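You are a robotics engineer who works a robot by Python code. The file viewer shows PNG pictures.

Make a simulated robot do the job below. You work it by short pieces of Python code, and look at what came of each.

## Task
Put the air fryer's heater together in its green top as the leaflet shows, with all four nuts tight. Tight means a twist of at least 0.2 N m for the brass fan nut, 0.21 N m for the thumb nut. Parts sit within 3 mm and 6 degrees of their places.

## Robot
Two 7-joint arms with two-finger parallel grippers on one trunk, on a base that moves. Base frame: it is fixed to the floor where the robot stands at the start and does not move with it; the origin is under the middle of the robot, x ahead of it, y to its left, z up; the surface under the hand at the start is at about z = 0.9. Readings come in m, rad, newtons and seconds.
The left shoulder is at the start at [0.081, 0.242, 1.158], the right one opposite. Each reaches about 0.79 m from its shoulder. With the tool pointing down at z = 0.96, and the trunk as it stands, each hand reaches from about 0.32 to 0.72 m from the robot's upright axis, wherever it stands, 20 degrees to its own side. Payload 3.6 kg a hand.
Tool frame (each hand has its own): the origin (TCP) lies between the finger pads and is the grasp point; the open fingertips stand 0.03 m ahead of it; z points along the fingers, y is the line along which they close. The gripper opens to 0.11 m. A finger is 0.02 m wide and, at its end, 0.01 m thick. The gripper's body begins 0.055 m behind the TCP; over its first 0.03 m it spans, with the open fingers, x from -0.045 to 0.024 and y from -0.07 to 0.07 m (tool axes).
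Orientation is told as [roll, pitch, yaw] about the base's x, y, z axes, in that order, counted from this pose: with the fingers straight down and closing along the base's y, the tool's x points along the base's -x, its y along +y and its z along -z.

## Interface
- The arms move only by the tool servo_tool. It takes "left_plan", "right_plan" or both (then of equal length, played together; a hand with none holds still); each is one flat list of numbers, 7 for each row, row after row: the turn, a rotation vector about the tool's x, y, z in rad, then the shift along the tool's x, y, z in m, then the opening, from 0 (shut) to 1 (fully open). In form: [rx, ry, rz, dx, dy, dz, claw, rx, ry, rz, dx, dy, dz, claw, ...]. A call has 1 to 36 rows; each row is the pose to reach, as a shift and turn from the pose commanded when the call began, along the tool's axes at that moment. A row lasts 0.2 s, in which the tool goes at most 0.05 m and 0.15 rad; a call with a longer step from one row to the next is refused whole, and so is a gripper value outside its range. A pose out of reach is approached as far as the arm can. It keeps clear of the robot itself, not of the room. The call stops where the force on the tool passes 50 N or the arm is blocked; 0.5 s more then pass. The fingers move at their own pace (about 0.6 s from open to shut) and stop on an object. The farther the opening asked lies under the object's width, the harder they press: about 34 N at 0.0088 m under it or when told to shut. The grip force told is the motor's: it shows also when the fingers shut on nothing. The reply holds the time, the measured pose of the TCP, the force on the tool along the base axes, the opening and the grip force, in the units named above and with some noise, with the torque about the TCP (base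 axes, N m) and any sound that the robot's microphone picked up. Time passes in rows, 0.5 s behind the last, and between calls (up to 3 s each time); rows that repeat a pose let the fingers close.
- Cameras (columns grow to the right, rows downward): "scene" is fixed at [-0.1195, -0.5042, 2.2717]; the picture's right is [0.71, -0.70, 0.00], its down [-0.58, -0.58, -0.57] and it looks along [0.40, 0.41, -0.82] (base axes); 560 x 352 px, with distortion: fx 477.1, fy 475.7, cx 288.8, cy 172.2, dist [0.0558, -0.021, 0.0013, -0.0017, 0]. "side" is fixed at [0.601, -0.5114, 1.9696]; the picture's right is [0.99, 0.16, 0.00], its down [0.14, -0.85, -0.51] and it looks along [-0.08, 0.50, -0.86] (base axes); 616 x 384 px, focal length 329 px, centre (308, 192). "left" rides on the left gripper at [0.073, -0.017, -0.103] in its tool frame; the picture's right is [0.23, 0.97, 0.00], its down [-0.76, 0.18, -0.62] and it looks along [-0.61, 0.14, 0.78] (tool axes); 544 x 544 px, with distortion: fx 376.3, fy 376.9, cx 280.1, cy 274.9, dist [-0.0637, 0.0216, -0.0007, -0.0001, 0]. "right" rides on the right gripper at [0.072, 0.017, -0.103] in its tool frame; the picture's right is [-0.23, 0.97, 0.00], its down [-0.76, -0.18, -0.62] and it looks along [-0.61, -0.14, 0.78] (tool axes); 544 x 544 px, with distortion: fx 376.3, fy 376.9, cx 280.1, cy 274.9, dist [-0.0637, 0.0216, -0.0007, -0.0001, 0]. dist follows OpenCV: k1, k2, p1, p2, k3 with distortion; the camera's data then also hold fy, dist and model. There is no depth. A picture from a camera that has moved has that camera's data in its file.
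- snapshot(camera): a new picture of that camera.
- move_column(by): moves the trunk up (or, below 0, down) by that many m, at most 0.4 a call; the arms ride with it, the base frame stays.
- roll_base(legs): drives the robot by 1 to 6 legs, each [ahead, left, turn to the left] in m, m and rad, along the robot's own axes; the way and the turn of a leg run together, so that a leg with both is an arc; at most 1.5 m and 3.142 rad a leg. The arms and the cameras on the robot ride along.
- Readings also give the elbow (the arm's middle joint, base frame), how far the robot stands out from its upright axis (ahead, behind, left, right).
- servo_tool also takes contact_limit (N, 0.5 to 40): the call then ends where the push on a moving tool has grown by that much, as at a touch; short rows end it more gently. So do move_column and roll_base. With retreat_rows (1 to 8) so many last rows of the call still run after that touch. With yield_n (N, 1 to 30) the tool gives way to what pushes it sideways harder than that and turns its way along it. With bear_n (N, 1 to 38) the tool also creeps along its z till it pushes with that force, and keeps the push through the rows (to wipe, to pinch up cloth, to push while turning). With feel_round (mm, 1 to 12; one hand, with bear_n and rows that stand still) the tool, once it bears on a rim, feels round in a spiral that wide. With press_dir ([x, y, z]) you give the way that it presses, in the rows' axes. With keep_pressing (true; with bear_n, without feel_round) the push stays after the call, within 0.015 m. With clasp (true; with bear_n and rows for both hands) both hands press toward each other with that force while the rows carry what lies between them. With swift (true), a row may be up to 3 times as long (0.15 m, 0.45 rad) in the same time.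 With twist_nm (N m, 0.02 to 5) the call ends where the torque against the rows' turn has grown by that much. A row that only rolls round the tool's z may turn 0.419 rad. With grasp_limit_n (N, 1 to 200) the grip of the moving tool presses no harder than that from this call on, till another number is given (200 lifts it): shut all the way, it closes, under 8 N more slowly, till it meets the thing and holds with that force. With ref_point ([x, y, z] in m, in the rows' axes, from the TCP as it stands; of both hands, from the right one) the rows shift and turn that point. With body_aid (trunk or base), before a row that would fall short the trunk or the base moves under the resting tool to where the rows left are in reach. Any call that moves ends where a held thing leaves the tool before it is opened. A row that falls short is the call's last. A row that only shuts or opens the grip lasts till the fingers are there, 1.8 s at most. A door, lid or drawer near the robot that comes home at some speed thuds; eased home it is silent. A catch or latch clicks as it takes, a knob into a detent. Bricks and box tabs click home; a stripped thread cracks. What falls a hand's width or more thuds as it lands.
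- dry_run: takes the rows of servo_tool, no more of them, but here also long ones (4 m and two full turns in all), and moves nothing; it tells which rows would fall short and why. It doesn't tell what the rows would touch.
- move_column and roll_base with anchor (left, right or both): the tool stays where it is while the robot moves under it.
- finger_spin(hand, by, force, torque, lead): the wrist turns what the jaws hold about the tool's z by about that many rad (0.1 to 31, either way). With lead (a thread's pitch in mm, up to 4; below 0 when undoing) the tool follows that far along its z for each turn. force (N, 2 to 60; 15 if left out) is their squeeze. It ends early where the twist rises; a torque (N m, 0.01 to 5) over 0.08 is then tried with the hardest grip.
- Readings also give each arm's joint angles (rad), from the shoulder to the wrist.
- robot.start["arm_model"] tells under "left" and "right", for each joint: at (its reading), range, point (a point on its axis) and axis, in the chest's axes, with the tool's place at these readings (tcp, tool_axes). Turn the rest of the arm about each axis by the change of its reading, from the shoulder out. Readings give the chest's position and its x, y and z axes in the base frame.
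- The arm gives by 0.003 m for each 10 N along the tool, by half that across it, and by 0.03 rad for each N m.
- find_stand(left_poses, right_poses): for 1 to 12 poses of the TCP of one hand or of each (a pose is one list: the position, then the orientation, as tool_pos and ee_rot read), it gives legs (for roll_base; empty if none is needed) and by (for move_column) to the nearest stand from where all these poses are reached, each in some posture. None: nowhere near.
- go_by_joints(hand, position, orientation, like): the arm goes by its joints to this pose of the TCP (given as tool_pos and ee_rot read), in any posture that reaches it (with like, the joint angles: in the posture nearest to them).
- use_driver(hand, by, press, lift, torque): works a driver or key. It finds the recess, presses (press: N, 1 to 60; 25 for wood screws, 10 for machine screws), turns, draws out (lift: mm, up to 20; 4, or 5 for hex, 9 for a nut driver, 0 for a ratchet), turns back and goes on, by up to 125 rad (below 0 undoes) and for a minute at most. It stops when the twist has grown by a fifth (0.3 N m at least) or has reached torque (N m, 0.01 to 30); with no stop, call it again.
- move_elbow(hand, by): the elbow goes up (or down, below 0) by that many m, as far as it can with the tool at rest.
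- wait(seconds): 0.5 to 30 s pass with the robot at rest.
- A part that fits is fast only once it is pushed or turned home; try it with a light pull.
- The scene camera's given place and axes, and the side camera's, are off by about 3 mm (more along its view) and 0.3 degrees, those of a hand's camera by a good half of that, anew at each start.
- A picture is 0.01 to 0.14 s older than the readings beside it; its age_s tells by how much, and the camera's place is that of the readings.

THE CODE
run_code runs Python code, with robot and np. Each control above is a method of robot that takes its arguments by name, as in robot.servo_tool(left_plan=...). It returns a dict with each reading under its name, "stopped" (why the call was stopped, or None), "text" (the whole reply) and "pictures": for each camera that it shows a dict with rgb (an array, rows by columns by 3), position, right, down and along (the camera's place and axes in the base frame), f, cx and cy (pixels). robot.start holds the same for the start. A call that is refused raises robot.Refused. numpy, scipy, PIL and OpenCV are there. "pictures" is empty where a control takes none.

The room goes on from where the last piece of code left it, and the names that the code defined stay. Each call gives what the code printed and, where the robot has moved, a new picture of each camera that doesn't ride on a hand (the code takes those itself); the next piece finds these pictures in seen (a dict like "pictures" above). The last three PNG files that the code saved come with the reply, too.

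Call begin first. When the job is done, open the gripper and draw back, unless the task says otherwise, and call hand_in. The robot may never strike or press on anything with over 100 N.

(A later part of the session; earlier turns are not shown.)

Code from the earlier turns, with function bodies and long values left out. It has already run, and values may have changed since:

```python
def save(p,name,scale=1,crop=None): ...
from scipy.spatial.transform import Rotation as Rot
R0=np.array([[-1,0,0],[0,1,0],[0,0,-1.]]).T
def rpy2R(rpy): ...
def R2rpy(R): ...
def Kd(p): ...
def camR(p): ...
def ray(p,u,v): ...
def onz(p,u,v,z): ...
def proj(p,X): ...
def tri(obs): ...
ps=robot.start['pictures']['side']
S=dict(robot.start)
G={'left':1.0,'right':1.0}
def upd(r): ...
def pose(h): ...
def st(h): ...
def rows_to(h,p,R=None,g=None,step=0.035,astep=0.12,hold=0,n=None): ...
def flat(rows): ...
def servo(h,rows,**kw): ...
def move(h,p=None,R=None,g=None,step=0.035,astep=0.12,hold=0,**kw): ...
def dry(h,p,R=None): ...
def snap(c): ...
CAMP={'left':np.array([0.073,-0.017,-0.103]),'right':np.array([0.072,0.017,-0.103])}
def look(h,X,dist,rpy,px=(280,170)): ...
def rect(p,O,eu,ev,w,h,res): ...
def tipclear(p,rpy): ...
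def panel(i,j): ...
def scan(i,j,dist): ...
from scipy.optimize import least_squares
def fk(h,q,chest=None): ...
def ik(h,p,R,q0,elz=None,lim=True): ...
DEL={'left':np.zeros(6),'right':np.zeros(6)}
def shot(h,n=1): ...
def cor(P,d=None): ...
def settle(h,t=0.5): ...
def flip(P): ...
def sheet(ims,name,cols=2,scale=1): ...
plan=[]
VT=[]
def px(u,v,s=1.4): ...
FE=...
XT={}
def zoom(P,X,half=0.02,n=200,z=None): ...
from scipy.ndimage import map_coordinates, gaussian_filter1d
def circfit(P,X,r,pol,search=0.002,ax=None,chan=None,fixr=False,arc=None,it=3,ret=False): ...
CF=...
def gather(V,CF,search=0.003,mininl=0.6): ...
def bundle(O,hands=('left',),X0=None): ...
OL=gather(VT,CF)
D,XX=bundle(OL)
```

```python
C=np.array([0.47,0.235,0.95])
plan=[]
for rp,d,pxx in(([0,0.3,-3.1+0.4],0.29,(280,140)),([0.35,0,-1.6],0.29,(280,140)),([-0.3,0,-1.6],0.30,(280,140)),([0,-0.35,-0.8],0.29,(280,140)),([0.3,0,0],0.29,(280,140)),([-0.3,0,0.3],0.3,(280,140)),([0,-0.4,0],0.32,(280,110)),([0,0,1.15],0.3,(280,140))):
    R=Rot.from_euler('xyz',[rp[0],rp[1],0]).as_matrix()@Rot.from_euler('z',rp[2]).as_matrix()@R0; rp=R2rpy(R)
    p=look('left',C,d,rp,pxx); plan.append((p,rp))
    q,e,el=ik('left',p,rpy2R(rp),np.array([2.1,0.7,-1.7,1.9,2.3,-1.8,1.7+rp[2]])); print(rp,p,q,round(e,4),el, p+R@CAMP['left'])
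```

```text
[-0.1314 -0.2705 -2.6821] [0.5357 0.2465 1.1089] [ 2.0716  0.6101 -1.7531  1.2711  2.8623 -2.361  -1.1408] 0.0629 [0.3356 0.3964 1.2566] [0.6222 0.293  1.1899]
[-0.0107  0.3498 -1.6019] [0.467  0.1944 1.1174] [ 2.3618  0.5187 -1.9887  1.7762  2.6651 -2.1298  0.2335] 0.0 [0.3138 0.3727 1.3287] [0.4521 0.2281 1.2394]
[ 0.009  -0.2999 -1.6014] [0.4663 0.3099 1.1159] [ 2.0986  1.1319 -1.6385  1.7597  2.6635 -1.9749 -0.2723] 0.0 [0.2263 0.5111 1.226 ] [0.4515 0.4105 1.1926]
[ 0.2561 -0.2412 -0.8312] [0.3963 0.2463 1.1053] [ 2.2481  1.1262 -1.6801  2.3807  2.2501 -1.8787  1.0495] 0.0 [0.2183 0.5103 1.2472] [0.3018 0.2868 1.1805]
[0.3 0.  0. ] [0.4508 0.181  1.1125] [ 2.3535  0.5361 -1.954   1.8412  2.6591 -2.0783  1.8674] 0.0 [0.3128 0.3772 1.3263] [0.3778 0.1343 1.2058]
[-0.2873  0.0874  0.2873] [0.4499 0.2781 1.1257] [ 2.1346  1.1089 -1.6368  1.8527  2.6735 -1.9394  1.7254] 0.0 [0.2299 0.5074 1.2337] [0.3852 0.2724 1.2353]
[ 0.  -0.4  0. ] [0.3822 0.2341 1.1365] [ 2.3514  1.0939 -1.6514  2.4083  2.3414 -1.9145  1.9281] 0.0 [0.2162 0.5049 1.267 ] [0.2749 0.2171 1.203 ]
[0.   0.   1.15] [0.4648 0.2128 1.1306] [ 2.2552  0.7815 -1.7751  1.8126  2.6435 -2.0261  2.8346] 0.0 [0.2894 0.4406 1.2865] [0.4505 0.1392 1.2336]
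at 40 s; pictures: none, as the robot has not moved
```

```python
for p,rp in plan[1:]:
    move('left',p,rp,astep=0.14); settle('left'); VT.append(shot('left',2)); print(S['left_joint angles'],S['left_tool_pos'])
def bundle(O,hands=('left',),show=False):
    ks=list(O); nh=6*len(hands)
    x0=np.concatenate([DEL[h] for h in hands]+[tri([(cor(o[0]),*o[1]) for o in O[k]])[0] for k in ks])
    def f(x):
        e=[]
        D={h:x[6*i:6*i+6] for i,h in enumerate(hands)}
        for j,k in enumerate(ks):
            for o in O[k]: e+=list(proj(cor(o[0],D.get(o[0]['hand'])),x[nh+3*j:nh+3+3*j])[0]-o[1])
        e=np.array(e); e=np.sign(e)*np.sqrt(2*0.4**2*(np.sqrt(1+(e/0.4)**2)-1))
        for h in hands: e=np.r_[e,D[h][:3]/0.002*0.3,D[h][3:]/0.003*0.3]
        return e
    s=least_squares(f,x0,x_scale=0.001)
    cov=np.linalg.inv(s.jac.T@s.jac)*0.3**2
    print('rms px',np.sqrt(np.mean(s.fun**2)),'med',np.median(np.abs(s.fun)),'before',np.median(np.abs(f(x0)))); print('del',s.x[:nh]*1000,'+-',np.sqrt(np.diag(cov))[:nh]*1000)
    D={h:s.x[6*i:6*i+6] for i,h in enumerate(hands)}; XX={k:s.x[nh+3*j:nh+3+3*j] for j,k in enumerate(ks)}
    if show:
        by={}
        for k in ks:
            for o in O[k]: by.setdefault((o[0]['hand'],o[3]),[]).append((k,np.round(proj(cor(o[0],D.get(o[0]['hand'])),XX[k])[0]-o[1],1).tolist()))
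        for i in sorted(by): print(i,by[i])
    return D,XX
np.set_printoptions(legacy='1.25')
OL=gather(VT,CF)
D,XX=bundle(OL,show=True)
for k in XX: print(k,XX[k])
```

```text
[2.363, 0.52, -1.99, 1.775, 2.658, -2.119, 0.225] [0.4681, 0.195, 1.1156]
[2.176, 1.126, -1.735, 1.758, 2.67, -1.934, -0.307] [0.4668, 0.3104, 1.1166]
[2.393, 1.105, -1.838, 2.377, 2.234, -1.792, 1.009] [0.3967, 0.2454, 1.1047]
[2.491, 0.476, -2.126, 1.841, 2.66, -1.894, 1.714] [0.4505, 0.1801, 1.1123]
[2.477, 1.061, -2.068, 1.854, 2.702, -1.738, 1.55] [0.45, 0.2787, 1.1272]
[2.646, 1.065, -1.958, 2.405, 2.313, -1.724, 1.806] [0.3815, 0.2336, 1.1363]
[2.552, 0.686, -2.176, 1.812, 2.681, -1.719, 2.566] [0.4646, 0.2132, 1.1317]
bulb [(0, 6.24), (1, 6.26), (2, 6.21), (3, 6.24), (4, 6.23), (5, 6.29), (6, 6.34), (7, 6.25), (8, 6.1), (9, 6.07), (11, 6.15), (12, 6.19)]
bulbB []
red [(0, 4.25), (1, 4.34), (2, 4.39), (6, 4.4), (9, 4.33), (10, 4.27), (11, 4.33), (12, 4.27), (13, 4.29)]
redO [(0, 9.41), (1, 9.32), (2, 9.27), (6, 9.32), (9, 9.31), (10, 9.47), (11, 9.2), (12, 9.42), (13, 9.38)]
blue [(0, 7.21), (2, 7.25), (9, 7.15), (10, 7.18), (11, 7.16), (12, 7.1), (13, 7.14)]
blueO [(0, 12.21), (2, 12.08), (9, 12.09), (10, 12.28), (11, 12.09), (12, 12.29), (13, 12.17)]
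tR [(0, 3.97), (4, 3.9), (5, 3.74), (6, 3.81), (7, 3.94), (8, 3.79), (13, 3.94)]
tL [(0, 3.98), (4, 3.9), (6, 3.76), (7, 3.95), (8, 3.89), (13, 3.92)]
sF [(0, 7.61), (1, 7.58), (2, 7.48), (3, 7.44), (4, 7.56), (5, 7.62), (6, 7.57), (7, 7.52), (8, 7.46), (9, 8.01), (10, 7.81), (11, 7.38), (12, 8.03), (13, 7.55)]
sR [(0, 7.64), (1, 7.55), (2, 7.58), (3, 7.67), (4, 7.78), (5, 7.75), (6, 7.58), (7, 7.73), (8, 7.88), (9, 7.58), (10, 7.59), (12, 7.63)]
sL [(0, 7.9), (1, 7.68), (5, 7.74), (8, 7.67), (10, 7.87), (11, 7.6), (12, 7.66), (13, 7.88)]
eye [(1, 8.61), (3, 8.63), (4, 8.57), (6, 8.49), (8, 8.25), (11, 8.69)]
rms px 0.5670816112537107 med 0.4112730218814973 before 0.6845509234762668
del [-1.4031  1.1429  2.5409  1.1469  0.2564  3.1635] +- [0.2923 0.2935 0.431  0.9021 1.1548 1.1938]
('left', 0) [('bulb', [-0.7, -1.2]), ('red', [-0.8, -1.0]), ('redO', [-0.8, -0.9]), ('blue', [-0.3, -0.8]), ('blueO', [-0.3, -0.8]), ('tR', [-1.1, -1.8]), ('tL', [-0.9, -1.6]), ('sF', [-0.7, -1.1]), ('sR', [-1.3, -1.3]), ('sL', [-1.3, -1.0])]
('left', 1) [('bulb', [-0.1, 0.5]), ('red', [0.0, 0.6]), ('redO', [0.0, 0.6]), ('sF', [0.1, 0.5]), ('sR', [-0.0, 0.5]), ('sL', [0.4, 1.0]), ('eye', [-0.5, -0.2])]
('left', 2) [('bulb', [0.2, -1.3]), ('red', [0.5, -1.6]), ('redO', [0.5, -1.5]), ('blue', [0.2, -1.3]), ('blueO', [0.2, -1.3]), ('sF', [0.6, -1.4]), ('sR', [0.4, -1.9])]
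('left', 3) [('bulb', [-0.2, 0.3]), ('sF', [0.0, 0.5]), ('sR', [0.2, 0.5]), ('eye', [-0.0, -0.1])]
('left', 4) [('bulb', [0.9, -0.0]), ('tR', [2.0, -0.8]), ('tL', [2.1, -0.9]), ('sF', [1.4, 0.2]), ('sR', [1.7, -0.2]), ('eye', [0.5, -0.0])]
('left', 5) [('bulb', [-0.8, 0.0]), ('tR', [-0.3, -0.1]), ('sF', [-0.5, 0.4]), ('sR', [-0.2, -0.1]), ('sL', [0.1, 0.0])]
('left', 6) [('bulb', [0.0, -0.0]), ('red', [0.6, 0.3]), ('redO', [0.7, 0.3]), ('tR', [0.1, 0.4]), ('tL', [0.0, 0.5]), ('sF', [0.4, -0.2]), ('sR', [0.3, 0.2]), ('eye', [-0.1, 0.1])]
('left', 7) [('bulb', [-0.6, 0.1]), ('tR', [-0.6, -0.1]), ('tL', [-0.6, -0.1]), ('sF', [-0.8, 0.2]), ('sR', [-0.2, 0.4])]
('left', 8) [('bulb', [-0.1, 0.5]), ('tR', [-1.0, 0.5]), ('tL', [-1.2, 0.3]), ('sF', [-0.4, 0.2]), ('sR', [-0.2, 0.8]), ('sL', [-0.5, 0.8]), ('eye', [-0.3, 0.6])]
('left', 9) [('bulb', [1.3, 0.6]), ('red', [1.2, 1.7]), ('redO', [1.2, 1.8]), ('blue', [0.4, 2.4]), ('blueO', [0.4, 2.4]), ('sF', [1.3, 0.2]), ('sR', [2.4, 0.9])]
('left', 10) [('red', [-0.2, -0.4]), ('redO', [-0.2, -0.5]), ('blue', [0.2, -0.5]), ('blueO', [0.1, -0.4]), ('sF', [0.3, -1.4]), ('sR', [0.8, -1.2]), ('sL', [-0.1, -0.2])]
('left', 11) [('bulb', [0.4, 0.5]), ('red', [0.2, 0.1]), ('redO', [0.2, 0.2]), ('blue', [-0.1, -0.0]), ('blueO', [-0.1, -0.1]), ('sF', [0.5, 0.5]), ('sL', [0.3, 0.6]), ('eye', [0.7, 0.5])]
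('left', 12) [('bulb', [0.8, -1.2]), ('red', [-0.1, -1.1]), ('redO', [-0.1, -1.0]), ('blue', [-0.3, -0.5]), ('blueO', [-0.3, -0.6]), ('sF', [0.7, -1.7]), ('sR', [1.1, -1.4]), ('sL', [0.3, -0.8])]
('left', 13) [('red', [-1.4, 0.3]), ('redO', [-1.4, 0.2]), ('blue', [-0.9, 0.4]), ('blueO', [-0.9, 0.4]), ('tR', [-2.0, 0.2]), ('tL', [-1.8, 0.3]), ('sF', [-1.7, 0.3]), ('sL', [-2.0, 0.5])]
bulb [0.5511 0.1192 0.9469]
red [0.4844 0.3602 0.9474]
redO [0.4844 0.3601 0.9474]
blue [0.5403 0.3616 0.9489]
blueO [0.5403 0.3615 0.949 ]
tR [0.3457 0.2222 0.9727]
tL [0.3448 0.2442 0.9727]
sF [0.5393 0.2408 0.9601]
sR [0.4151 0.1621 0.9605]
sL [0.4093 0.3092 0.9608]
eye [0.5084 0.0132 0.9007]
at 57 s; pictures: scene, side
```

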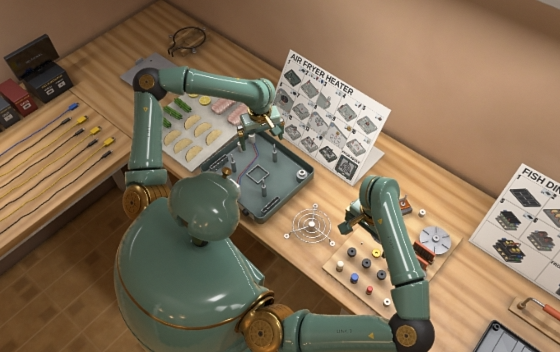

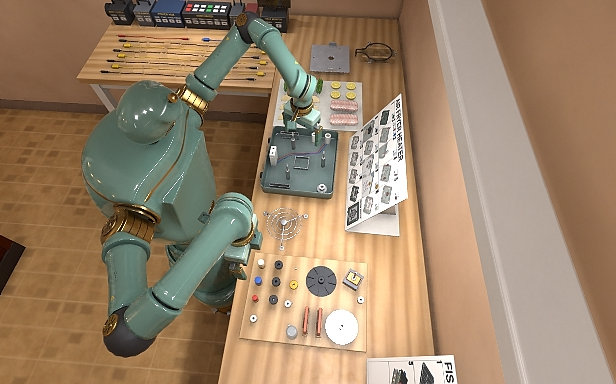

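```python
def bundle2(O,hands=('left',),sp=0.0006,sr=0.0005,spx=0.15,fixdel=False,fixed={},show=True):
    ks=[k for k in O if k not in fixed]; nh=6*len(hands)
    views={}
    for k in O:
        for o in O[k]: views.setdefault(id(o[0]),(o[0],o[3],[]))[2].append((k,o[1]))
    vs=list(views.values()); nv=len(vs)
    x0=np.concatenate([DEL[h] for h in hands]+[tri([(cor(o[0]),*o[1]) for o in O[k]])[0] for k in ks]+[np.zeros(6*nv)]); b=nh+3*len(ks)
    def f(x,raw=False):
        D={h:x[6*i:6*i+6] for i,h in enumerate(hands)}; XX={k:x[nh+3*j:nh+3+3*j] for j,k in enumerate(ks)}; XX.update(fixed); e=[]
        for i,(P,_,ob) in enumerate(vs):
            Q=cor(P,D.get(P['hand'])); d=x[b+6*i:b+6*i+6]; tp=P['tool'][0]
            X=np.array([XX[k] for k,_ in ob])-d[:3]-tp; X=X-np.cross(d[3:],X)+tp
            e.append((proj(Q,X)-np.array([u for _,u in ob])).ravel())
        e=np.concatenate(e)
        if raw: return e
        e=e/spx; e=np.sign(e)*np.sqrt(2*4*(np.sqrt(1+(e/2)**2)-1))
        for h in hands: e=np.r_[e,(D[h]-DEL[h])/1e-6] if fixdel else np.r_[e,D[h][:3]/0.002,D[h][3:]/0.003]
        dv=x[b:].reshape(-1,6); return np.r_[e,(dv[:,:3]/sp).ravel(),(dv[:,3:]/sr).ravel()]
    s=least_squares(f,x0,x_scale=0.001); e=f(s.x,True); sd=np.sqrt(np.diag(np.linalg.inv(s.jac.T@s.jac)))
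    dv=s.x[b:].reshape(-1,6)
    if show:
        print('rms px',np.sqrt(np.mean(e**2)),'med',np.median(np.abs(e)),'cost',s.cost); print('del',s.x[:nh]*1000,'+-',sd[:nh]*1000)
    return {h:s.x[6*i:6*i+6] for i,h in enumerate(hands)},{k:s.x[nh+3*j:nh+3+3*j] for j,k in enumerate(ks)},{(v[0]['hand'],v[1]):dv[i] for i,v in enumerate(vs)}
for sp,sr in((0.0006,0.00001),(0.0006,0.001),(0.00001,0.003)):
    D,XX,dv=bundle2(OL,sp=sp,sr=sr)
D,XX,dv=bundle2(OL,sp=0.0006,sr=0.0005)
for i in sorted(dv): print(i,np.round(dv[i]*1000,2), VT[i[1]]['tool'][0])
for k in XX: print(k,XX[k])
```

```text
rms px 0.10453423571566516 med 0.053998363384209824 cost 63.277439527713
del [-1.047   0.4568  1.6848 -1.7863 -0.4835  2.5804] +- [0.2508 0.6401 1.3437 0.4292 0.9176 1.0649]
rms px 0.06193461267263573 med 0.03557136455407317 cost 40.291596933259974
del [-1.2474  0.5476  1.8194 -1.2372  0.3806  2.0609] +- [0.2963 0.6517 1.361  0.5674 1.2634 1.3829]
rms px 0.184672785184028 med 0.09393286079207996 cost 137.76753024047147
del [-1.0123 -1.0142  5.8721 -0.9848 -0.6526  0.5636] +- [0.2174 0.3363 0.6506 0.9459 1.2677 1.3986]
rms px 0.07439953708699373 med 0.03809918513793775 cost 49.617336061787675
del [-1.1572  0.5121  1.7549 -1.4754 -0.0417  2.3977] +- [0.2708 0.6438 1.3493 0.4754 1.0702 1.1975]
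('left', 0) [ 0.05 -0.93 -0.57 -0.37 -0.09  0.33] [0.4629 0.1751 1.131 ]
('left', 1) [ 0.11 -0.04  0.96 -0.18  0.1  -0.21] [0.4594 0.1853 1.1316]
('left', 2) [-0.98  0.53  0.17  0.23  0.15 -0.14] [0.4589 0.1992 1.1294]
('left', 3) [ 0.13 -0.47  0.14  0.29 -0.06 -0.26] [0.4671 0.2081 1.1304]
('left', 4) [ 0.91 -0.26 -0.54 -0.34 -0.37 -0.92] [0.4803 0.2139 1.1321]
('left', 5) [-0.57 -0.11 -0.34  0.06  0.02 -0.02] [0.4958 0.2063 1.1286]
('left', 6) [-0.08 -0.2   0.31  0.03  0.18  0.25] [0.5008 0.1947 1.1327]
('left', 7) [-0.5  -0.36 -0.18 -0.05  0.11 -0.02] [0.4681 0.195  1.1156]
('left', 8) [-0.52 -0.12  0.96 -0.06  0.15  0.77] [0.4668 0.3104 1.1166]
('left', 9) [ 1.12  0.69  0.47  0.12 -0.1  -0.1 ] [0.3967 0.2454 1.1047]
('left', 10) [-0.49  0.38 -0.81  0.16 -0.   -0.56] [0.4505 0.1801 1.1123]
('left', 11) [-0.1   0.46  0.44 -0.08 -0.12  0.7 ] [0.45   0.2787 1.1272]
('left', 12) [-0.35  0.35 -1.15  0.09  0.31  0.01] [0.3815 0.2336 1.1363]
('left', 13) [ 1.27  0.07  0.15 -0.01 -0.24  0.26] [0.4646 0.2132 1.1317]
bulb [0.5513 0.119  0.9472]
red [0.4842 0.3609 0.9472]
redO [0.4843 0.3609 0.9472]
blue [0.5413 0.3633 0.9471]
blueO [0.5413 0.3632 0.9471]
tR [0.3456 0.2219 0.9731]
tL [0.3447 0.2439 0.973 ]
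sF [0.5393 0.2409 0.9606]
sR [0.4148 0.162  0.9606]
sL [0.4087 0.3094 0.9607]
eye [0.5087 0.0131 0.9017]
at 57 s; pictures: none, as the robot has not moved
```

```python
DEL['left']=D['left']; LM=dict(XX)
RAD={'bulb':(0.00623,1),'red':(0.0043,1),'redO':(0.0093,-1),'blue':(0.00716,1),'blueO':(0.01215,-1),'tR':(0.0039,1),'tL':(0.0039,1),'sF':(0.00755,-1),'sR':(0.0076,-1),'sL':(0.0077,-1)}
def locate(P,keys=None,search=0.003,rot=True,verbose=False,sp=0.002,sr=0.001):
    """offset (true - read) of the tool from landmarks"""
    P=cor(P); ob=[]
    for k in (keys or RAD):
        r,pol=RAD[k]; c=circfit(P,LM[k],r,pol,search)
        if c and c['inl']>0.6 and abs(c['r']-r)<0.0005: ob.append((k,c['uv']))
    if not ob: return None
    tp=P['tool'][0]; X0=np.array([LM[k] for k,_ in ob]); U=np.array([u for _,u in ob])
    def f(d):
        X=X0-d[:3]-tp; X=X-np.cross(d[3:],X)+tp
        e=(proj(P,X)-U).ravel()/0.15; e=np.sign(e)*np.sqrt(2*4*(np.sqrt(1+(e/2)**2)-1))
        return np.r_[e,d[:3]/sp,d[3:]/sr]
    s=least_squares(f,np.zeros(6),x_scale=0.001)
    if verbose: print([k for k,_ in ob],np.round(s.fun[:-6]*0.15,2))
    return s.x
move('left',[0.45,0.22,1.12],[0,0,0.3]); settle('left')
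R=pose('left')[1]; cum=np.zeros(3)
for d in ([0,0,0],[0,0,0],[0.001,0,0],[0.001,0,0],[-0.001,0,0],[-0.001,0,0],[0,0.001,0],[0,-0.001,0],[0,0,-0.01],[0,0,-0.01],[0,0,0.02],[0.02,0,0],[-0.02,0,0]):
    servo('left',[[0,0,0]+list(R.T@np.array(d))+[1]]*2); cum+=d
    P=shot('left'); o=locate(P); p=pose('left')[0]
    print(d,'read-cum',np.round((p-cum-[0.45,0.22,1.12])*1000,2),'true-cum',np.round((p+o[:3]-cum-[0.45,0.22,1.12])*1000,2),np.round(o[3:]*1000,1),S['left_ee_rot'],'R',S['right_tool_pos'])
```

```text
[0, 0, 0] read-cum [ 0.5 -0.7  0.2] true-cum [0.3  0.33 0.84] [ 0.2 -0.   0.4] [0.0, 0.005, 0.297] R [0.4061, -0.2484, 1.1995]
[0, 0, 0] read-cum [ 0.5 -0.7  0.2] true-cum [0.32 0.33 0.93] [ 0.2 -0.   0.3] [0.0, 0.005, 0.297] R [0.4061, -0.2484, 1.1995]
[0.001, 0, 0] read-cum [ 0.6  0.3 -0.9] true-cum [ 0.79  1.26 -0.85] [-0.1  0.1 -0.1] [0.0, 0.005, 0.297] R [0.4061, -0.2484, 1.1994]
[0.001, 0, 0] read-cum [ 0.2  0.3 -0.4] true-cum [ 0.31  1.04 -0.59] [-0.   0.1 -0.1] [0.0, 0.005, 0.297] R [0.4061, -0.2484, 1.1995]
[-0.001, 0, 0] read-cum [ 0.5  0.7 -2.3] true-cum [ 0.82  0.96 -2.02] [-0.3 -0.2  0.9] [0.0, 0.005, 0.297] R [0.4061, -0.2485, 1.1994]
[-0.001, 0, 0] read-cum [ 0.3  0.2 -0.4] true-cum [-0.17 -0.09 -0.33] [-0.3  0.3 -0.2] [0.0, 0.005, 0.297] R [0.4061, -0.2485, 1.1995]
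[0, 0.001, 0] read-cum [ 0.4 -0.3  0. ] true-cum [ 1.   -0.34  0.76] [ 0.   0.1 -0.3] [0.0, 0.005, 0.297] R [0.4061, -0.2484, 1.1995]
[0, -0.001, 0] read-cum [-0.6  1.1 -0.4] true-cum [ 1.01  0.21 -0.5 ] [-0.  -0.1 -1. ] [0.0, 0.005, 0.297] R [0.4061, -0.2485, 1.1995]
[0, 0, -0.01] read-cum [ 0.6 -0.6 -0.5] true-cum [ 1.02 -0.99 -0.75] [-0.1  0.3 -0.3] [0.0, 0.005, 0.297] R [0.4063, -0.2483, 1.1994]
[0, 0, -0.01] read-cum [-0.3 -0.3 -0.8] true-cum [-1.16  0.1  -0.26] [ 0.4 -0.1 -0.1] [0.0, 0.005, 0.297] R [0.406, -0.2485, 1.1995]
[0, 0, 0.02] read-cum [ 1.1  0.7 -1.5] true-cum [ 0.9   1.63 -1.34] [ 0.3 -0.2  0.4] [0.0, 0.005, 0.297] R [0.4064, -0.2483, 1.1993]
[0.02, 0, 0] read-cum [ 0.2  0.1 -0.7] true-cum [ 0.53  0.23 -1.42] [-0.2  0.4 -0.9] [0.0, 0.005, 0.299] R [0.4056, -0.2484, 1.1997]
[-0.02, 0, 0] read-cum [ 1.9  0.2 -1.4] true-cum [ 3.18 -0.38 -0.89] [ 0.1  0.2 -1.2] [0.0, 0.005, 0.297] R [0.4077, -0.248, 1.1991]
at 68 s; pictures: scene, side
```

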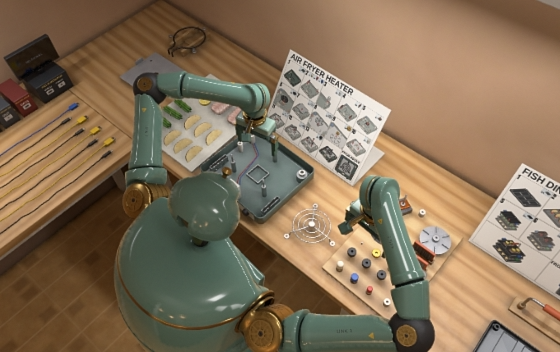

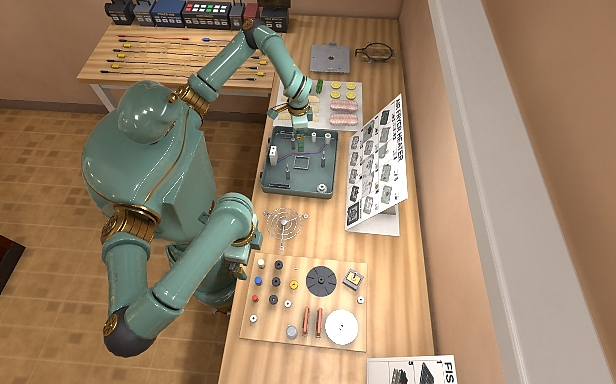

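```python
def rep(tag):
    P=shot('left'); o=locate(P); p=pose('left')[0]
    print(tag,'read',np.round((p-cum-[0.45,0.22,1.12])*1000,2),'true',np.round((p+o[:3]-cum-[0.45,0.22,1.12])*1000,2),'diff',np.round(o[:3]*1000,2),S['time_s'])
settle('left',2); rep('wait')
for d in ([0.0001,0,0],[0.0001,0,0],[0.0003,0,0],[-0.0003,0,0],[-0.0005,0,0],[-0.001,0,0]):
    servo('left',[[0,0,0]+list(R.T@np.array(d))+[1]]); cum+=d; rep(d)
settle('left',1); rep('wait')
for d in ([0,0,-0.005],[0,0,-0.005],[0,0,0.005],[0,0,0.005]):
    servo('left',[[0,0,0]+list(R.T@np.array(d)*k/10)+[1] for k in range(1,11)],contact_limit=5); cum+=d; rep(('cl',d))
for d in ([0,0,-0.005],[0,0,-0.005],[0,0,0.005],[0,0,0.005]):
    servo('left',[[0,0,0]+list(R.T@np.array(d)*k/25)+[1] for k in range(1,26)]); cum+=d; rep(('slow',d))
```

```text
wait read [ 1.5  0.4 -1.3] true [ 2.62 -0.19 -0.69] diff [ 1.12 -0.59  0.61] 69.6
[0.0001, 0, 0] read [ 0.7 -0.4 -0.2] true [ 0.67 -1.62 -0.42] diff [-0.03 -1.22 -0.22] 70.2
[0.0001, 0, 0] read [ 1.  -0.3  0.3] true [ 0.9  -1.5   0.01] diff [-0.1  -1.2  -0.29] 70.7
[0.0003, 0, 0] read [ 0.8 -0.4  0.3] true [ 0.12 -2.11 -0.32] diff [-0.68 -1.71 -0.62] 70.9
[-0.0003, 0, 0] read [ 1.   0.  -0.2] true [ 0.32 -1.63 -0.86] diff [-0.68 -1.63 -0.66] 71.2
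[-0.0005, 0, 0] read [-0.1 -0.4 -1.1] true [-0.15 -1.13 -1.57] diff [-0.05 -0.73 -0.47] 71.7
[-0.001, 0, 0] read [ 0.2  0.9 -1.2] true [-0.14  0.92 -1.2 ] diff [-0.34  0.02 -0.  ] 72.2
wait read [ 0.2  0.9 -1.1] true [-0.19  0.93 -1.13] diff [-0.39  0.03 -0.03] 73.2
('cl', [0, 0, -0.005]) read [-0.3  0.2 -0.2] true [-0.84  0.28  0.38] diff [-0.54  0.08  0.58] 75.7
('cl', [0, 0, -0.005]) read [ 1.4  0.7 -1.3] true [ 2.25  0.13 -0.94] diff [ 0.85 -0.57  0.36] 78.0
('cl', [0, 0, 0.005]) read [ 1.3 -0.6 -0.4] true [ 1.03  0.2  -0.36] diff [-0.27  0.8   0.04] 80.3
('cl', [0, 0, 0.005]) read [ 1.2 -1.  -1.2] true [ 1.29 -1.02 -0.49] diff [ 0.09 -0.02  0.71] 82.7
('slow', [0, 0, -0.005]) read [ 1.1  1.4 -1.3] true [ 0.84  1.42 -1.18] diff [-0.26  0.02  0.12] 88.0
('slow', [0, 0, -0.005]) read [ 0.7  1.9 -1.2] true [ 1.32  1.32 -1.05] diff [ 0.62 -0.58  0.15] 93.5
('slow', [0, 0, 0.005]) read [ 1.   0.5 -1.4] true [ 1.52  0.79 -0.55] diff [0.52 0.29 0.85] 98.8
('slow', [0, 0, 0.005]) read [-0.2 -0.6 -0.4] true [ 0.25  0.32 -1.48] diff [ 0.45  0.92 -1.08] 104.1
at 104 s; pictures: scene, side
```

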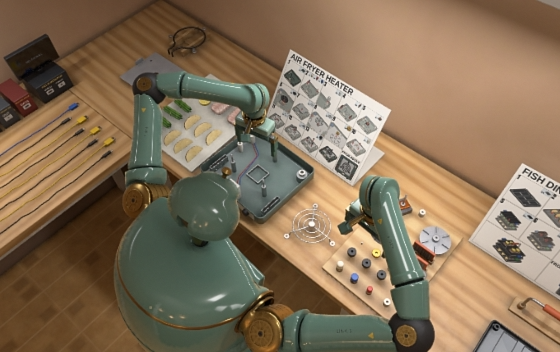

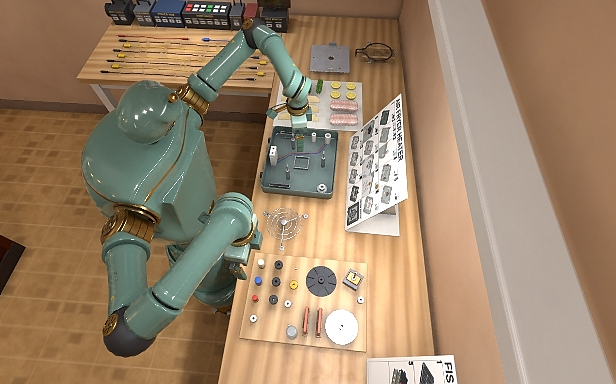

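```python
for n,uv in dict(t2a=(77,79),t2b=(272,88),edge1=(271,100),edge2=(220,380),plate=(331,58),heater=(378,52),motor=(354,279),sfan=(341,327),bfan=(321,281),sp3=(361,300),sp1=(253,318),bulb=(261,263),guard=(284,222),glass=(291,331)).items(): print(n,onz(ps,*uv,0.91))
CMD={}
def reset_cmd(h,var=1.0): p,R=pose(h); CMD[h]=[p,R,var]
for h in('left','right'): reset_cmd(h)
def rows_to(h,p,R=None,g=None,step=0.035,astep=0.12,hold=0,n=None):
    p0,Rr,_=CMD[h]
    if R is None: R=Rr
    if p is None: p=p0
    if g is None: g=G[h]
    d=Rr.T@(np.array(p,float)-p0); rv=Rot.from_matrix(Rr.T@R).as_rotvec()
    if n is None: n=max(1,int(np.ceil(max(np.linalg.norm(d)/step,np.linalg.norm(rv)/astep))))
    rows=[list(rv*(i+1)/n)+list(d*(i+1)/n)+[g] for i in range(n)]
    return rows+[rows[-1]]*hold
def servo(h,rows,quiet=False,**kw):
    r=robot.servo_tool(**{h+'_plan':flat(rows)},**kw); upd(r); G[h]=rows[-1][6]; S['stopped']=r['stopped']
    short=False
    if r['stopped'] and not quiet: print('STOPPED:',r['stopped'])
    for l in r['text'].split('\n'):
        if l.split(':')[0] not in S and not l.startswith(h+' joints allow') and l.strip():
            if not quiet: print('  >>',l)
            if 'short' in l: short=True
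        elif 'sound' in l.lower(): print('  >>',l)
    p0,R,var=CMD[h]; d=np.array(rows[-1][3:6]); pn=p0+R@d; Rn=R@Rot.from_rotvec(rows[-1][:3]).as_matrix()
    pm,Rm=pose(h); F=np.linalg.norm(S[h+'_contact_force'])
    if r['stopped'] or short or any(k in kw for k in('bear_n','yield_n','ref_point')) or (np.linalg.norm(pm-pn)>0.005 and F<4): reset_cmd(h)
    else:
        var+=(np.linalg.norm(d)*1000*0.004)**2+0.01
        if F<3 and (np.linalg.norm(d)>0.0008 or np.linalg.norm(rows[-1][:3])>0.01):
            k=var/(var+0.6); pn=pn+k*(pm-pn); var*=1-k
        if np.linalg.norm(rows[-1][:3])>0.01 and F<3: Rn=Rn@Rot.from_rotvec(0.6*Rot.from_matrix(Rn.T@Rm).as_rotvec()).as_matrix()
        CMD[h]=[pn,Rn,var]
    return r
move('left',[0.42,0.33,1.16],[0,0,0]); st('left')
print(S['right_joint angles'])
```

```text
t2a [-0.672   0.5461  0.91  ]
t2b [0.2476 0.6334 0.91  ]
edge1 [0.2598 0.5571 0.91  ]
edge2 [ 0.3552 -0.5343  0.91  ]
plate [0.49   0.8877 0.91  ]
heater [0.7171 0.9711 0.91  ]
motor [ 0.7002 -0.1908  0.91  ]
sfan [ 0.6744 -0.3422  0.91  ]
bfan [ 0.5955 -0.2143  0.91  ]
sp3 [ 0.7277 -0.2534  0.91  ]
sp1 [ 0.4063 -0.3596  0.91  ]
bulb [ 0.3903 -0.1868  0.91  ]
guard [ 0.4363 -0.0271  0.91  ]
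glass [ 0.5277 -0.3773  0.91  ]
left p [0.4197 0.3313 1.1585] rpy [-0.004 -0.002  0.003] F [0.3, 0.3, -0.4] M [0.0, -0.02, 0.0] w 0.1098 gf 0.0 stop None
[2.351, 0.918, -1.609, 1.906, -1.944, 2.375, -2.974]
at 105 s; pictures: scene, side
```

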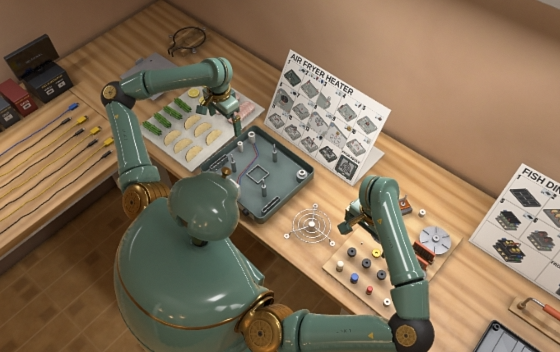

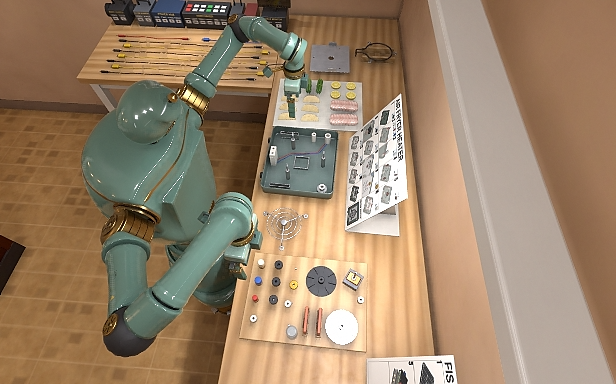

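```python
def tiltR(rx,ry,yaw): return Rot.from_euler('xyz',[rx,ry,0]).as_matrix()@Rot.from_euler('z',yaw).as_matrix()@R0
def chk(h,p,R,q0=None):
    q0=np.array(S[h+'_joint angles'] if q0 is None else q0); q,e,el=ik(h,np.array(p),R,q0); return q,e,el
plan=[];q=None
for C,t,d in(([0.46,-0.27,0.93],(0,0,-0.2),0.29),([0.46,-0.27,0.93],(0,-0.3,-0.3),0.28),([0.62,-0.27,0.93],(0,-0.3,-0.3),0.28),([0.62,-0.27,0.93],(0,0,-0.3),0.29),([0.62,-0.28,0.93],(0,0,-1.4),0.29),([0.6,-0.28,0.93],(-0.35,0,-1.6),0.28),([0.46,-0.28,0.93],(-0.35,0,-1.6),0.28),([0.45,-0.28,0.93],(0,0,-1.6),0.29),([0.45,-0.27,0.93],(0,0,-3.1),0.29),([0.6,-0.27,0.93],(0,0,-3.1),0.29),([0.6,-0.27,0.93],(0,0,-4.6),0.29),([0.46,-0.27,0.93],(0.3,0,-4.6),0.29)):
    R=tiltR(*t); p=look('right',C,d,R2rpy(R),(280,140)); plan.append((p,R))
    q0=np.array([2.1,0.85,-1.7,1.8,-1.95,2.0,-2.8-t[2]]); q,e,el=chk('right',p,R,q0); print(t,p,q,round(e,4),el)
```

```text
(0, 0, -0.2) [ 0.4409 -0.2624  1.1012] [ 2.1752  0.9808 -1.7216  1.9606 -1.9617  2.0716 -2.6641] 0.0 [ 0.2585 -0.4836  1.2508]
(0, -0.3, -0.3) [ 0.3975 -0.2622  1.08  ] [ 2.1289  1.1849 -1.6402  2.3749 -2.1379  1.894  -2.2605] 0.0 [ 0.2121 -0.5185  1.2239]
(0, -0.3, -0.3) [ 0.5575 -0.2622  1.08  ] [ 2.0381  0.8706 -1.6979  1.7327 -2.1234  1.744  -2.5157] 0.0 [ 0.2921 -0.4604  1.2337]
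(0, 0, -0.3) [ 0.6018 -0.2606  1.1012] [ 2.0849  0.5671 -1.8156  1.1331 -1.9586  2.0283 -2.9774] 0.0 [ 0.3418 -0.3842  1.2596]
(0, 0, -1.4) [ 0.6201 -0.2595  1.1012] [ 2.0678  0.4966 -1.826   0.9918 -1.9569  2.0364 -1.9527] 0.0 [ 0.3523 -0.3642  1.2579]
(-0.35, 0, -1.6) [ 0.6034 -0.2086  1.0761] [ 2.105   0.3082 -1.9939  1.1109 -2.1011  2.1005 -1.5594] 0.0 [ 0.367  -0.3097  1.2701]
(-0.35, 0, -1.6) [ 0.4634 -0.2086  1.0761] [ 2.2094  0.6054 -1.9016  1.8591 -2.1062  2.1708 -1.1409] 0.0 [ 0.3244 -0.3953  1.2867]
(0, 0, -1.6) [ 0.4542 -0.2599  1.1012] [ 2.1676  0.9471 -1.7285  1.9062 -1.9631  2.0627 -1.2826] 0.0 [ 0.2665 -0.4768  1.2526]
(0, 0, -3.1) [ 0.4703 -0.2728  1.1012] [ 2.1708  0.9416 -1.7527  1.8334 -1.9737  2.0618  0.1465] 0.0 [ 0.2676 -0.4758  1.2531]
(0, 0, -3.1) [ 0.6203 -0.2728  1.1012] [ 2.0704  0.5161 -1.834   0.9839 -1.9589  2.0381 -0.2821] 0.0 [ 0.3498 -0.3699  1.2576]
(0, 0, -4.6) [ 0.5987 -0.2905  1.1012] [ 2.0966  0.6249 -1.8338  1.14   -1.9646  2.0318  1.2676] 0.0 [ 0.3327 -0.4001  1.259 ]
(0.3, 0, -4.6) [ 0.4587 -0.3401  1.0875] [ 2.0702  1.2229 -1.6749  1.7818 -1.7902  1.939   1.4221] 0.0 [ 0.2053 -0.5238  1.2115]
at 105 s; pictures: none, as the robot has not moved
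```

```python
VB=[]; reset_cmd('right')
for p,R in plan:
    move('right',p,R,astep=0.14); settle('right'); VB.append(shot('right',2)); print(S['right_joint angles'],S['right_tool_pos'])
for k,n in enumerate('abc'): sheet([P['rgb'][:370] for P in VB[4*k:4*k+4]],n+'.png',2,1.4)
```

```text
[2.1, 0.983, -1.625, 1.965, -2.03, 2.142, -2.684] [0.4402, -0.2626, 1.1009]
[2.025, 1.185, -1.525, 2.381, -2.178, 1.946, -2.285] [0.3979, -0.2615, 1.0787]
[1.958, 0.871, -1.588, 1.73, -2.197, 1.82, -2.552] [0.5574, -0.2628, 1.0799]
[2.042, 0.571, -1.735, 1.129, -2.042, 2.084, -2.997] [0.601, -0.2598, 1.0999]
[1.998, 0.501, -1.672, 0.986, -2.135, 2.142, -1.998] [0.6197, -0.2595, 1.1012]
[1.993, 0.34, -1.785, 1.112, -2.375, 2.264, -1.641] [0.6032, -0.2091, 1.0755]
[2.044, 0.637, -1.698, 1.861, -2.361, 2.414, -1.276] [0.4634, -0.2105, 1.0758]
[1.96, 0.946, -1.47, 1.906, -2.161, 2.255, -1.365] [0.4539, -0.26, 1.1018]
[1.827, 0.927, -1.306, 1.829, -2.34, 2.417, -0.028] [0.4703, -0.273, 1.101]
[1.904, 0.525, -1.475, 0.986, -2.367, 2.272, -0.393] [0.6204, -0.2719, 1.0995]
[1.885, 0.632, -1.417, 1.145, -2.424, 2.334, 1.117] [0.5983, -0.2901, 1.1026]
[1.593, 1.18, -1.066, 1.784, -2.08, 2.217, 1.34] [0.4588, -0.3391, 1.0878]
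at 130 s; pictures: scene, side, a.png, b.png, c.png
```

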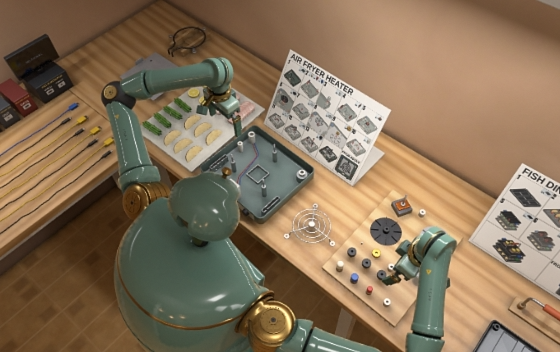

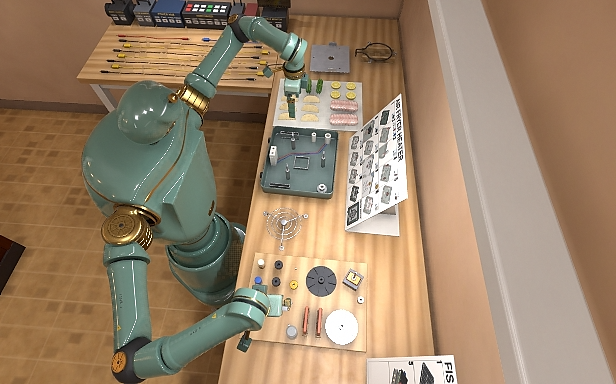

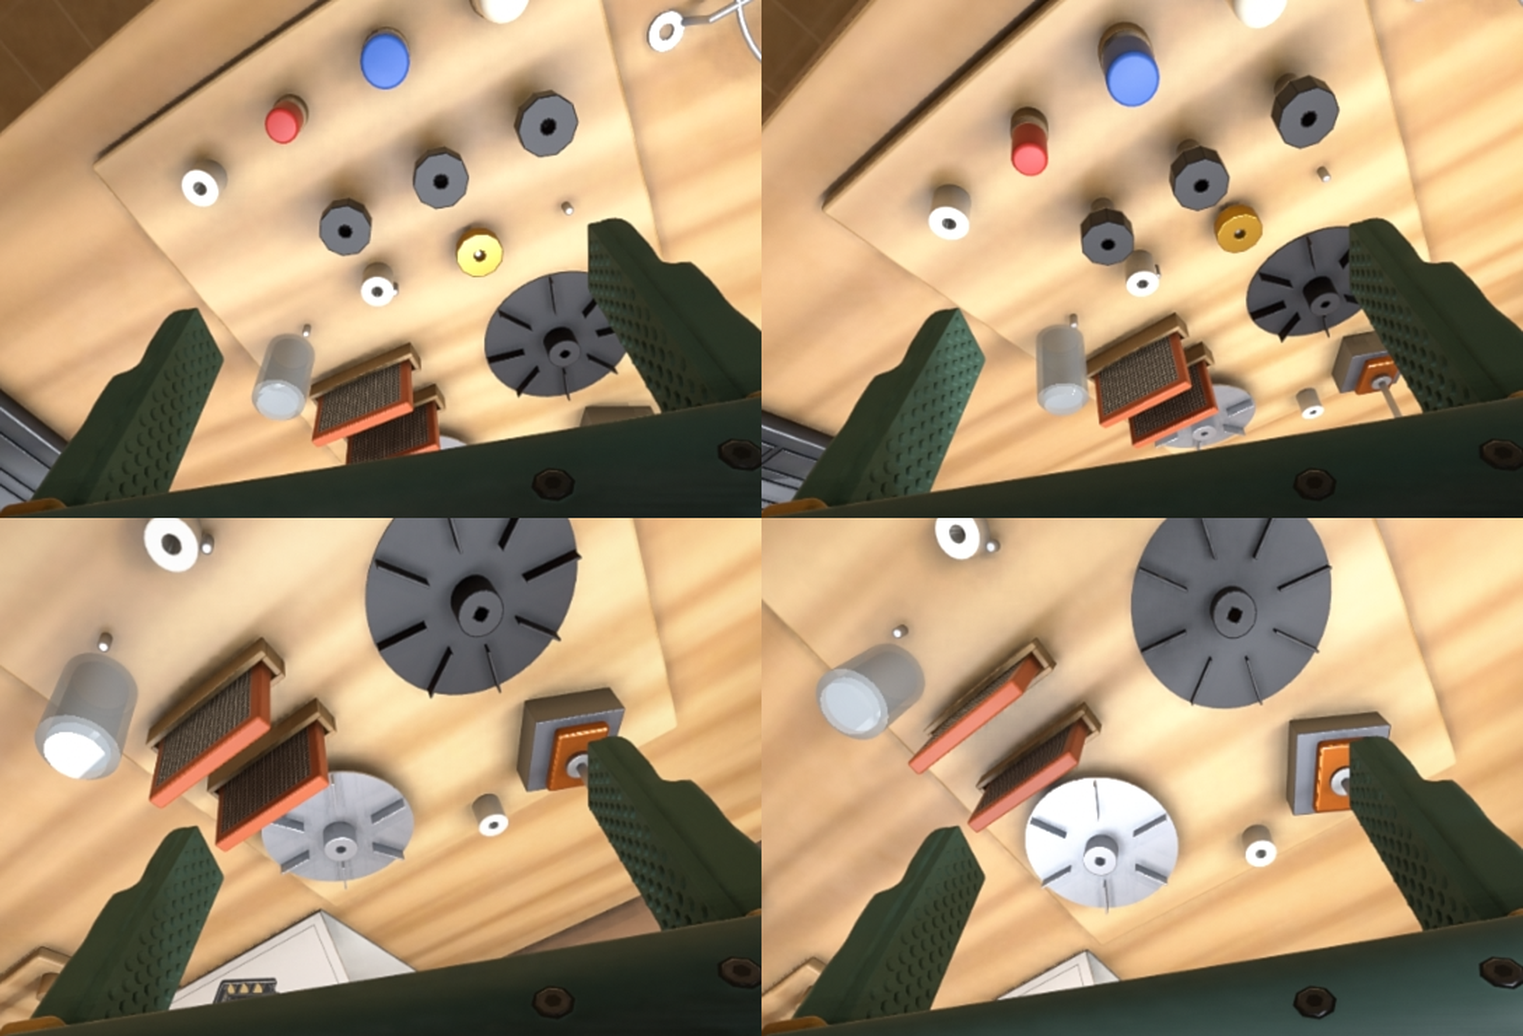

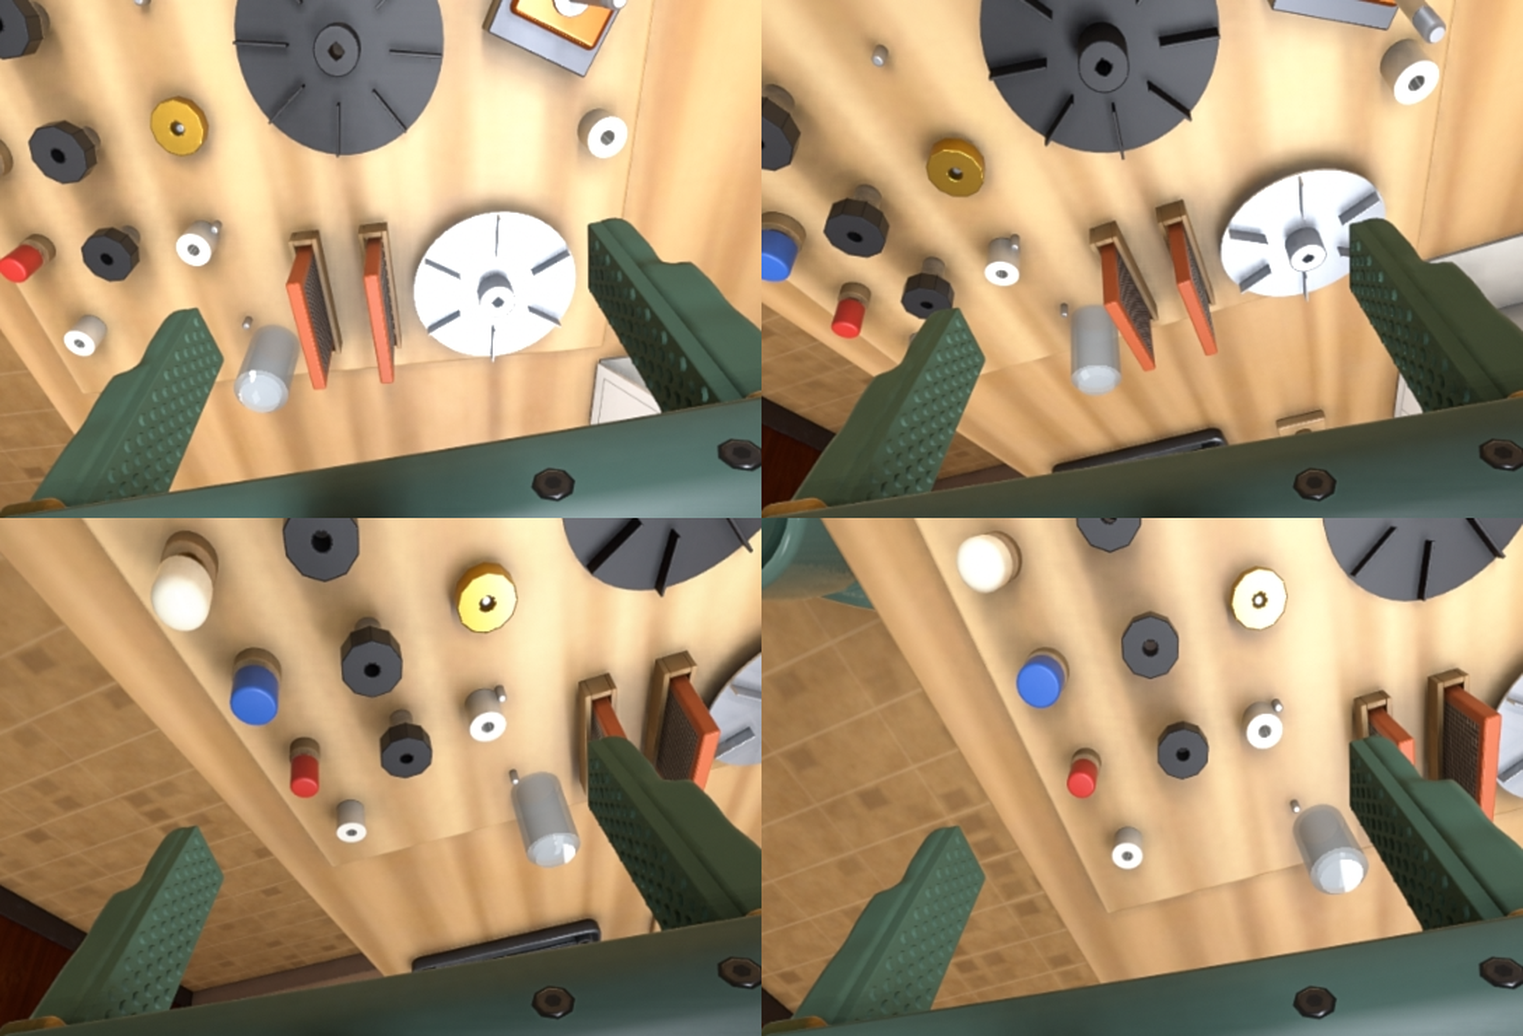

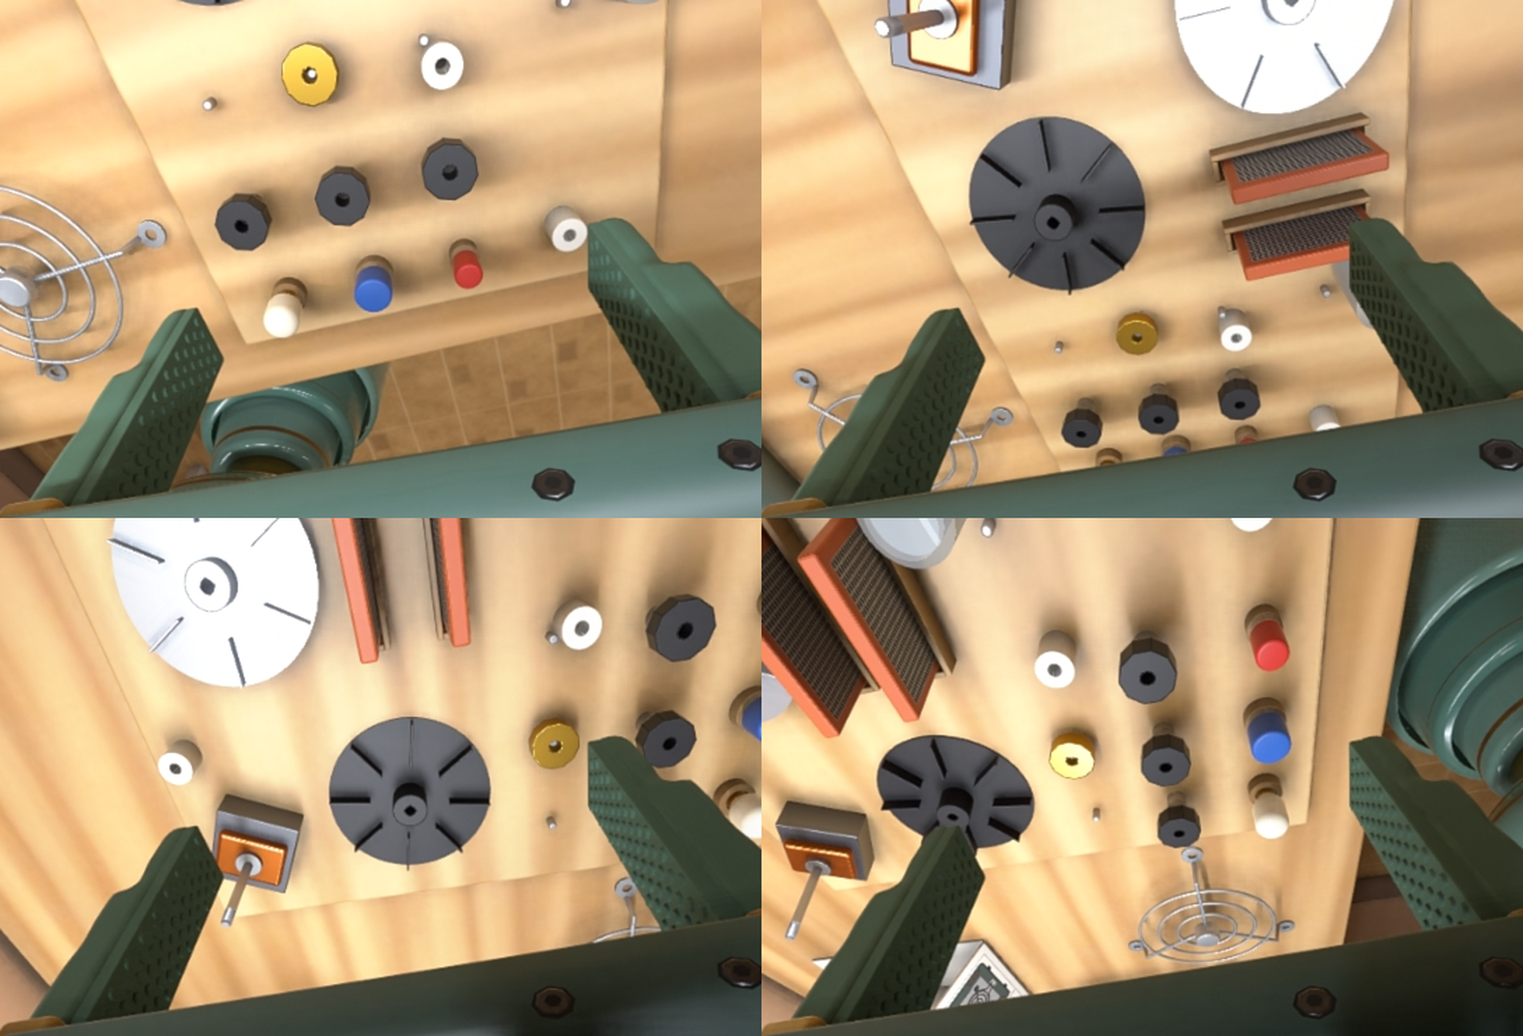

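```python
def sp_(k,u,v): return (k, u-762*(k%2), v-518*((k%4)//2))
FB={'sp1':[(0,200,188),(1,949,223),(4,79,342),(6,351,832),(7,1127,856),(8,569,235)],
'sp2':[(0,377,291),(1,1142,283),(4,193,249),(6,487,726),(8,442,66),(9,1236,337),(10,582,627),(11,1054,669)],
'sp3':[(2,493,824),(3,1261,853),(4,607,137),(5,1416,82),(10,175,768)],
'n1':[(0,547,127),(1,1308,119),(8,241,226),(9,1080,434),(11,1179,833)],
'n2':[(0,441,181),(1,1201,185),(4,58,155),(6,371,670),(8,342,199),(11,1165,767)],
'n3':[(0,345,231),(1,1108,244),(4,106,259),(6,406,758),(8,450,172),(10,685,630),(11,1147,678)],
'brass':[(0,480,255),(1,1239,233),(4,177,128),(6,487,602),(8,309,75),(10,555,746)],
'redP':[(0,282,125),(1,1029,158),(6,304,784),(8,468,274),(11,1272,654)],
'blueP':[(0,385,62),(1,1133,79),(6,253,703),(8,373,293),(11,1270,743)],
'bulbP':[(6,182,608),(7,982,564),(8,281,321),(11,1272,823)],
'glass':[(0,280,401),(2,75,755),(3,848,705),(4,261,394),(6,554,849)],
'bfan':[(0,564,353),(2,481,614),(3,1235,614),(4,336,50),(5,1103,67),(9,1053,221),(10,409,810)],
'sfan':[(2,340,849),(3,1099,861),(4,497,302),(5,1308,258),(10,207,586)],
'shaft':[(5,1436,35),(9,881,27),(10,227,922),(11,791,935)],
'collar':[(10,247,866),(11,816,871),(9,937,16)],
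'pin1':[(0,568,210),(8,209,104),(10,551,825),(5,880,57)]}
XB={}
for k,o in FB.items():
    ob=[]
    for a in o:
        i,u,v=sp_(*a); ob.append((VB[i],*px(u,v)))
    XB[k],e=tri(ob); print(k,XB[k],e)
sheet([zoom(P,XB[k],0.016,110) for k in('sp1','sp2','sp3','n2','brass','redP','blueP','bfan','sfan') for P in VB],'a.png',12)
```

```text
sp1 [ 0.4129 -0.3611  0.929 ] [0.75, 0.24, 0.84, 1.6, 0.71, 0.98]
sp2 [ 0.5069 -0.3033  0.9283] [0.96, 0.59, 0.75, 1.65, 0.54, 2.15, 0.61, 0.38]
sp3 [ 0.7282 -0.2557  0.9274] [0.88, 1.07, 0.79, 1.03, 1.35]
n1 [ 0.4565 -0.1896  0.9402] [0.91, 1.02, 0.29, 2.56, 1.17]
n2 [ 0.4589 -0.2454  0.9409] [0.65, 0.2, 0.27, 1.81, 1.19, 0.33]
n3 [ 0.4622 -0.3004  0.941 ] [0.55, 0.07, 0.48, 1.61, 0.99, 0.77, 0.17]
brass [ 0.5141 -0.2414  0.9213] [0.7, 0.56, 0.65, 1.19, 0.71, 0.75]
redP [ 0.4041 -0.3036  0.9386] [0.47, 0.51, 1.5, 1.38, 0.28]
blueP [ 0.4011 -0.2489  0.9357] [0.55, 0.8, 2.24, 1.17, 0.91]
bulbP [ 0.3976 -0.1937  0.9439] [2.52, 1.96, 1.29, 0.88]
glass [ 0.5342 -0.3823  0.9617] [0.77, 0.99, 1.34, 1.06, 0.64]
bfan [ 0.599  -0.2122  0.9264] [1.27, 0.78, 1.62, 1.16, 1.03, 2.25, 1.49]
sfan [ 0.6778 -0.342   0.9361] [0.71, 1.13, 0.82, 1.05, 1.43]
shaft [ 0.6999 -0.1952  0.9956] [2.13, 2.8, 0.6, 2.28]
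collar [ 0.7013 -0.194   0.9419] [0.91, 0.42, 0.49]
pin1 [ 0.512  -0.1871  0.9158] [0.06, 0.56, 0.5, 0.29]
at 130 s; pictures: a.png
```

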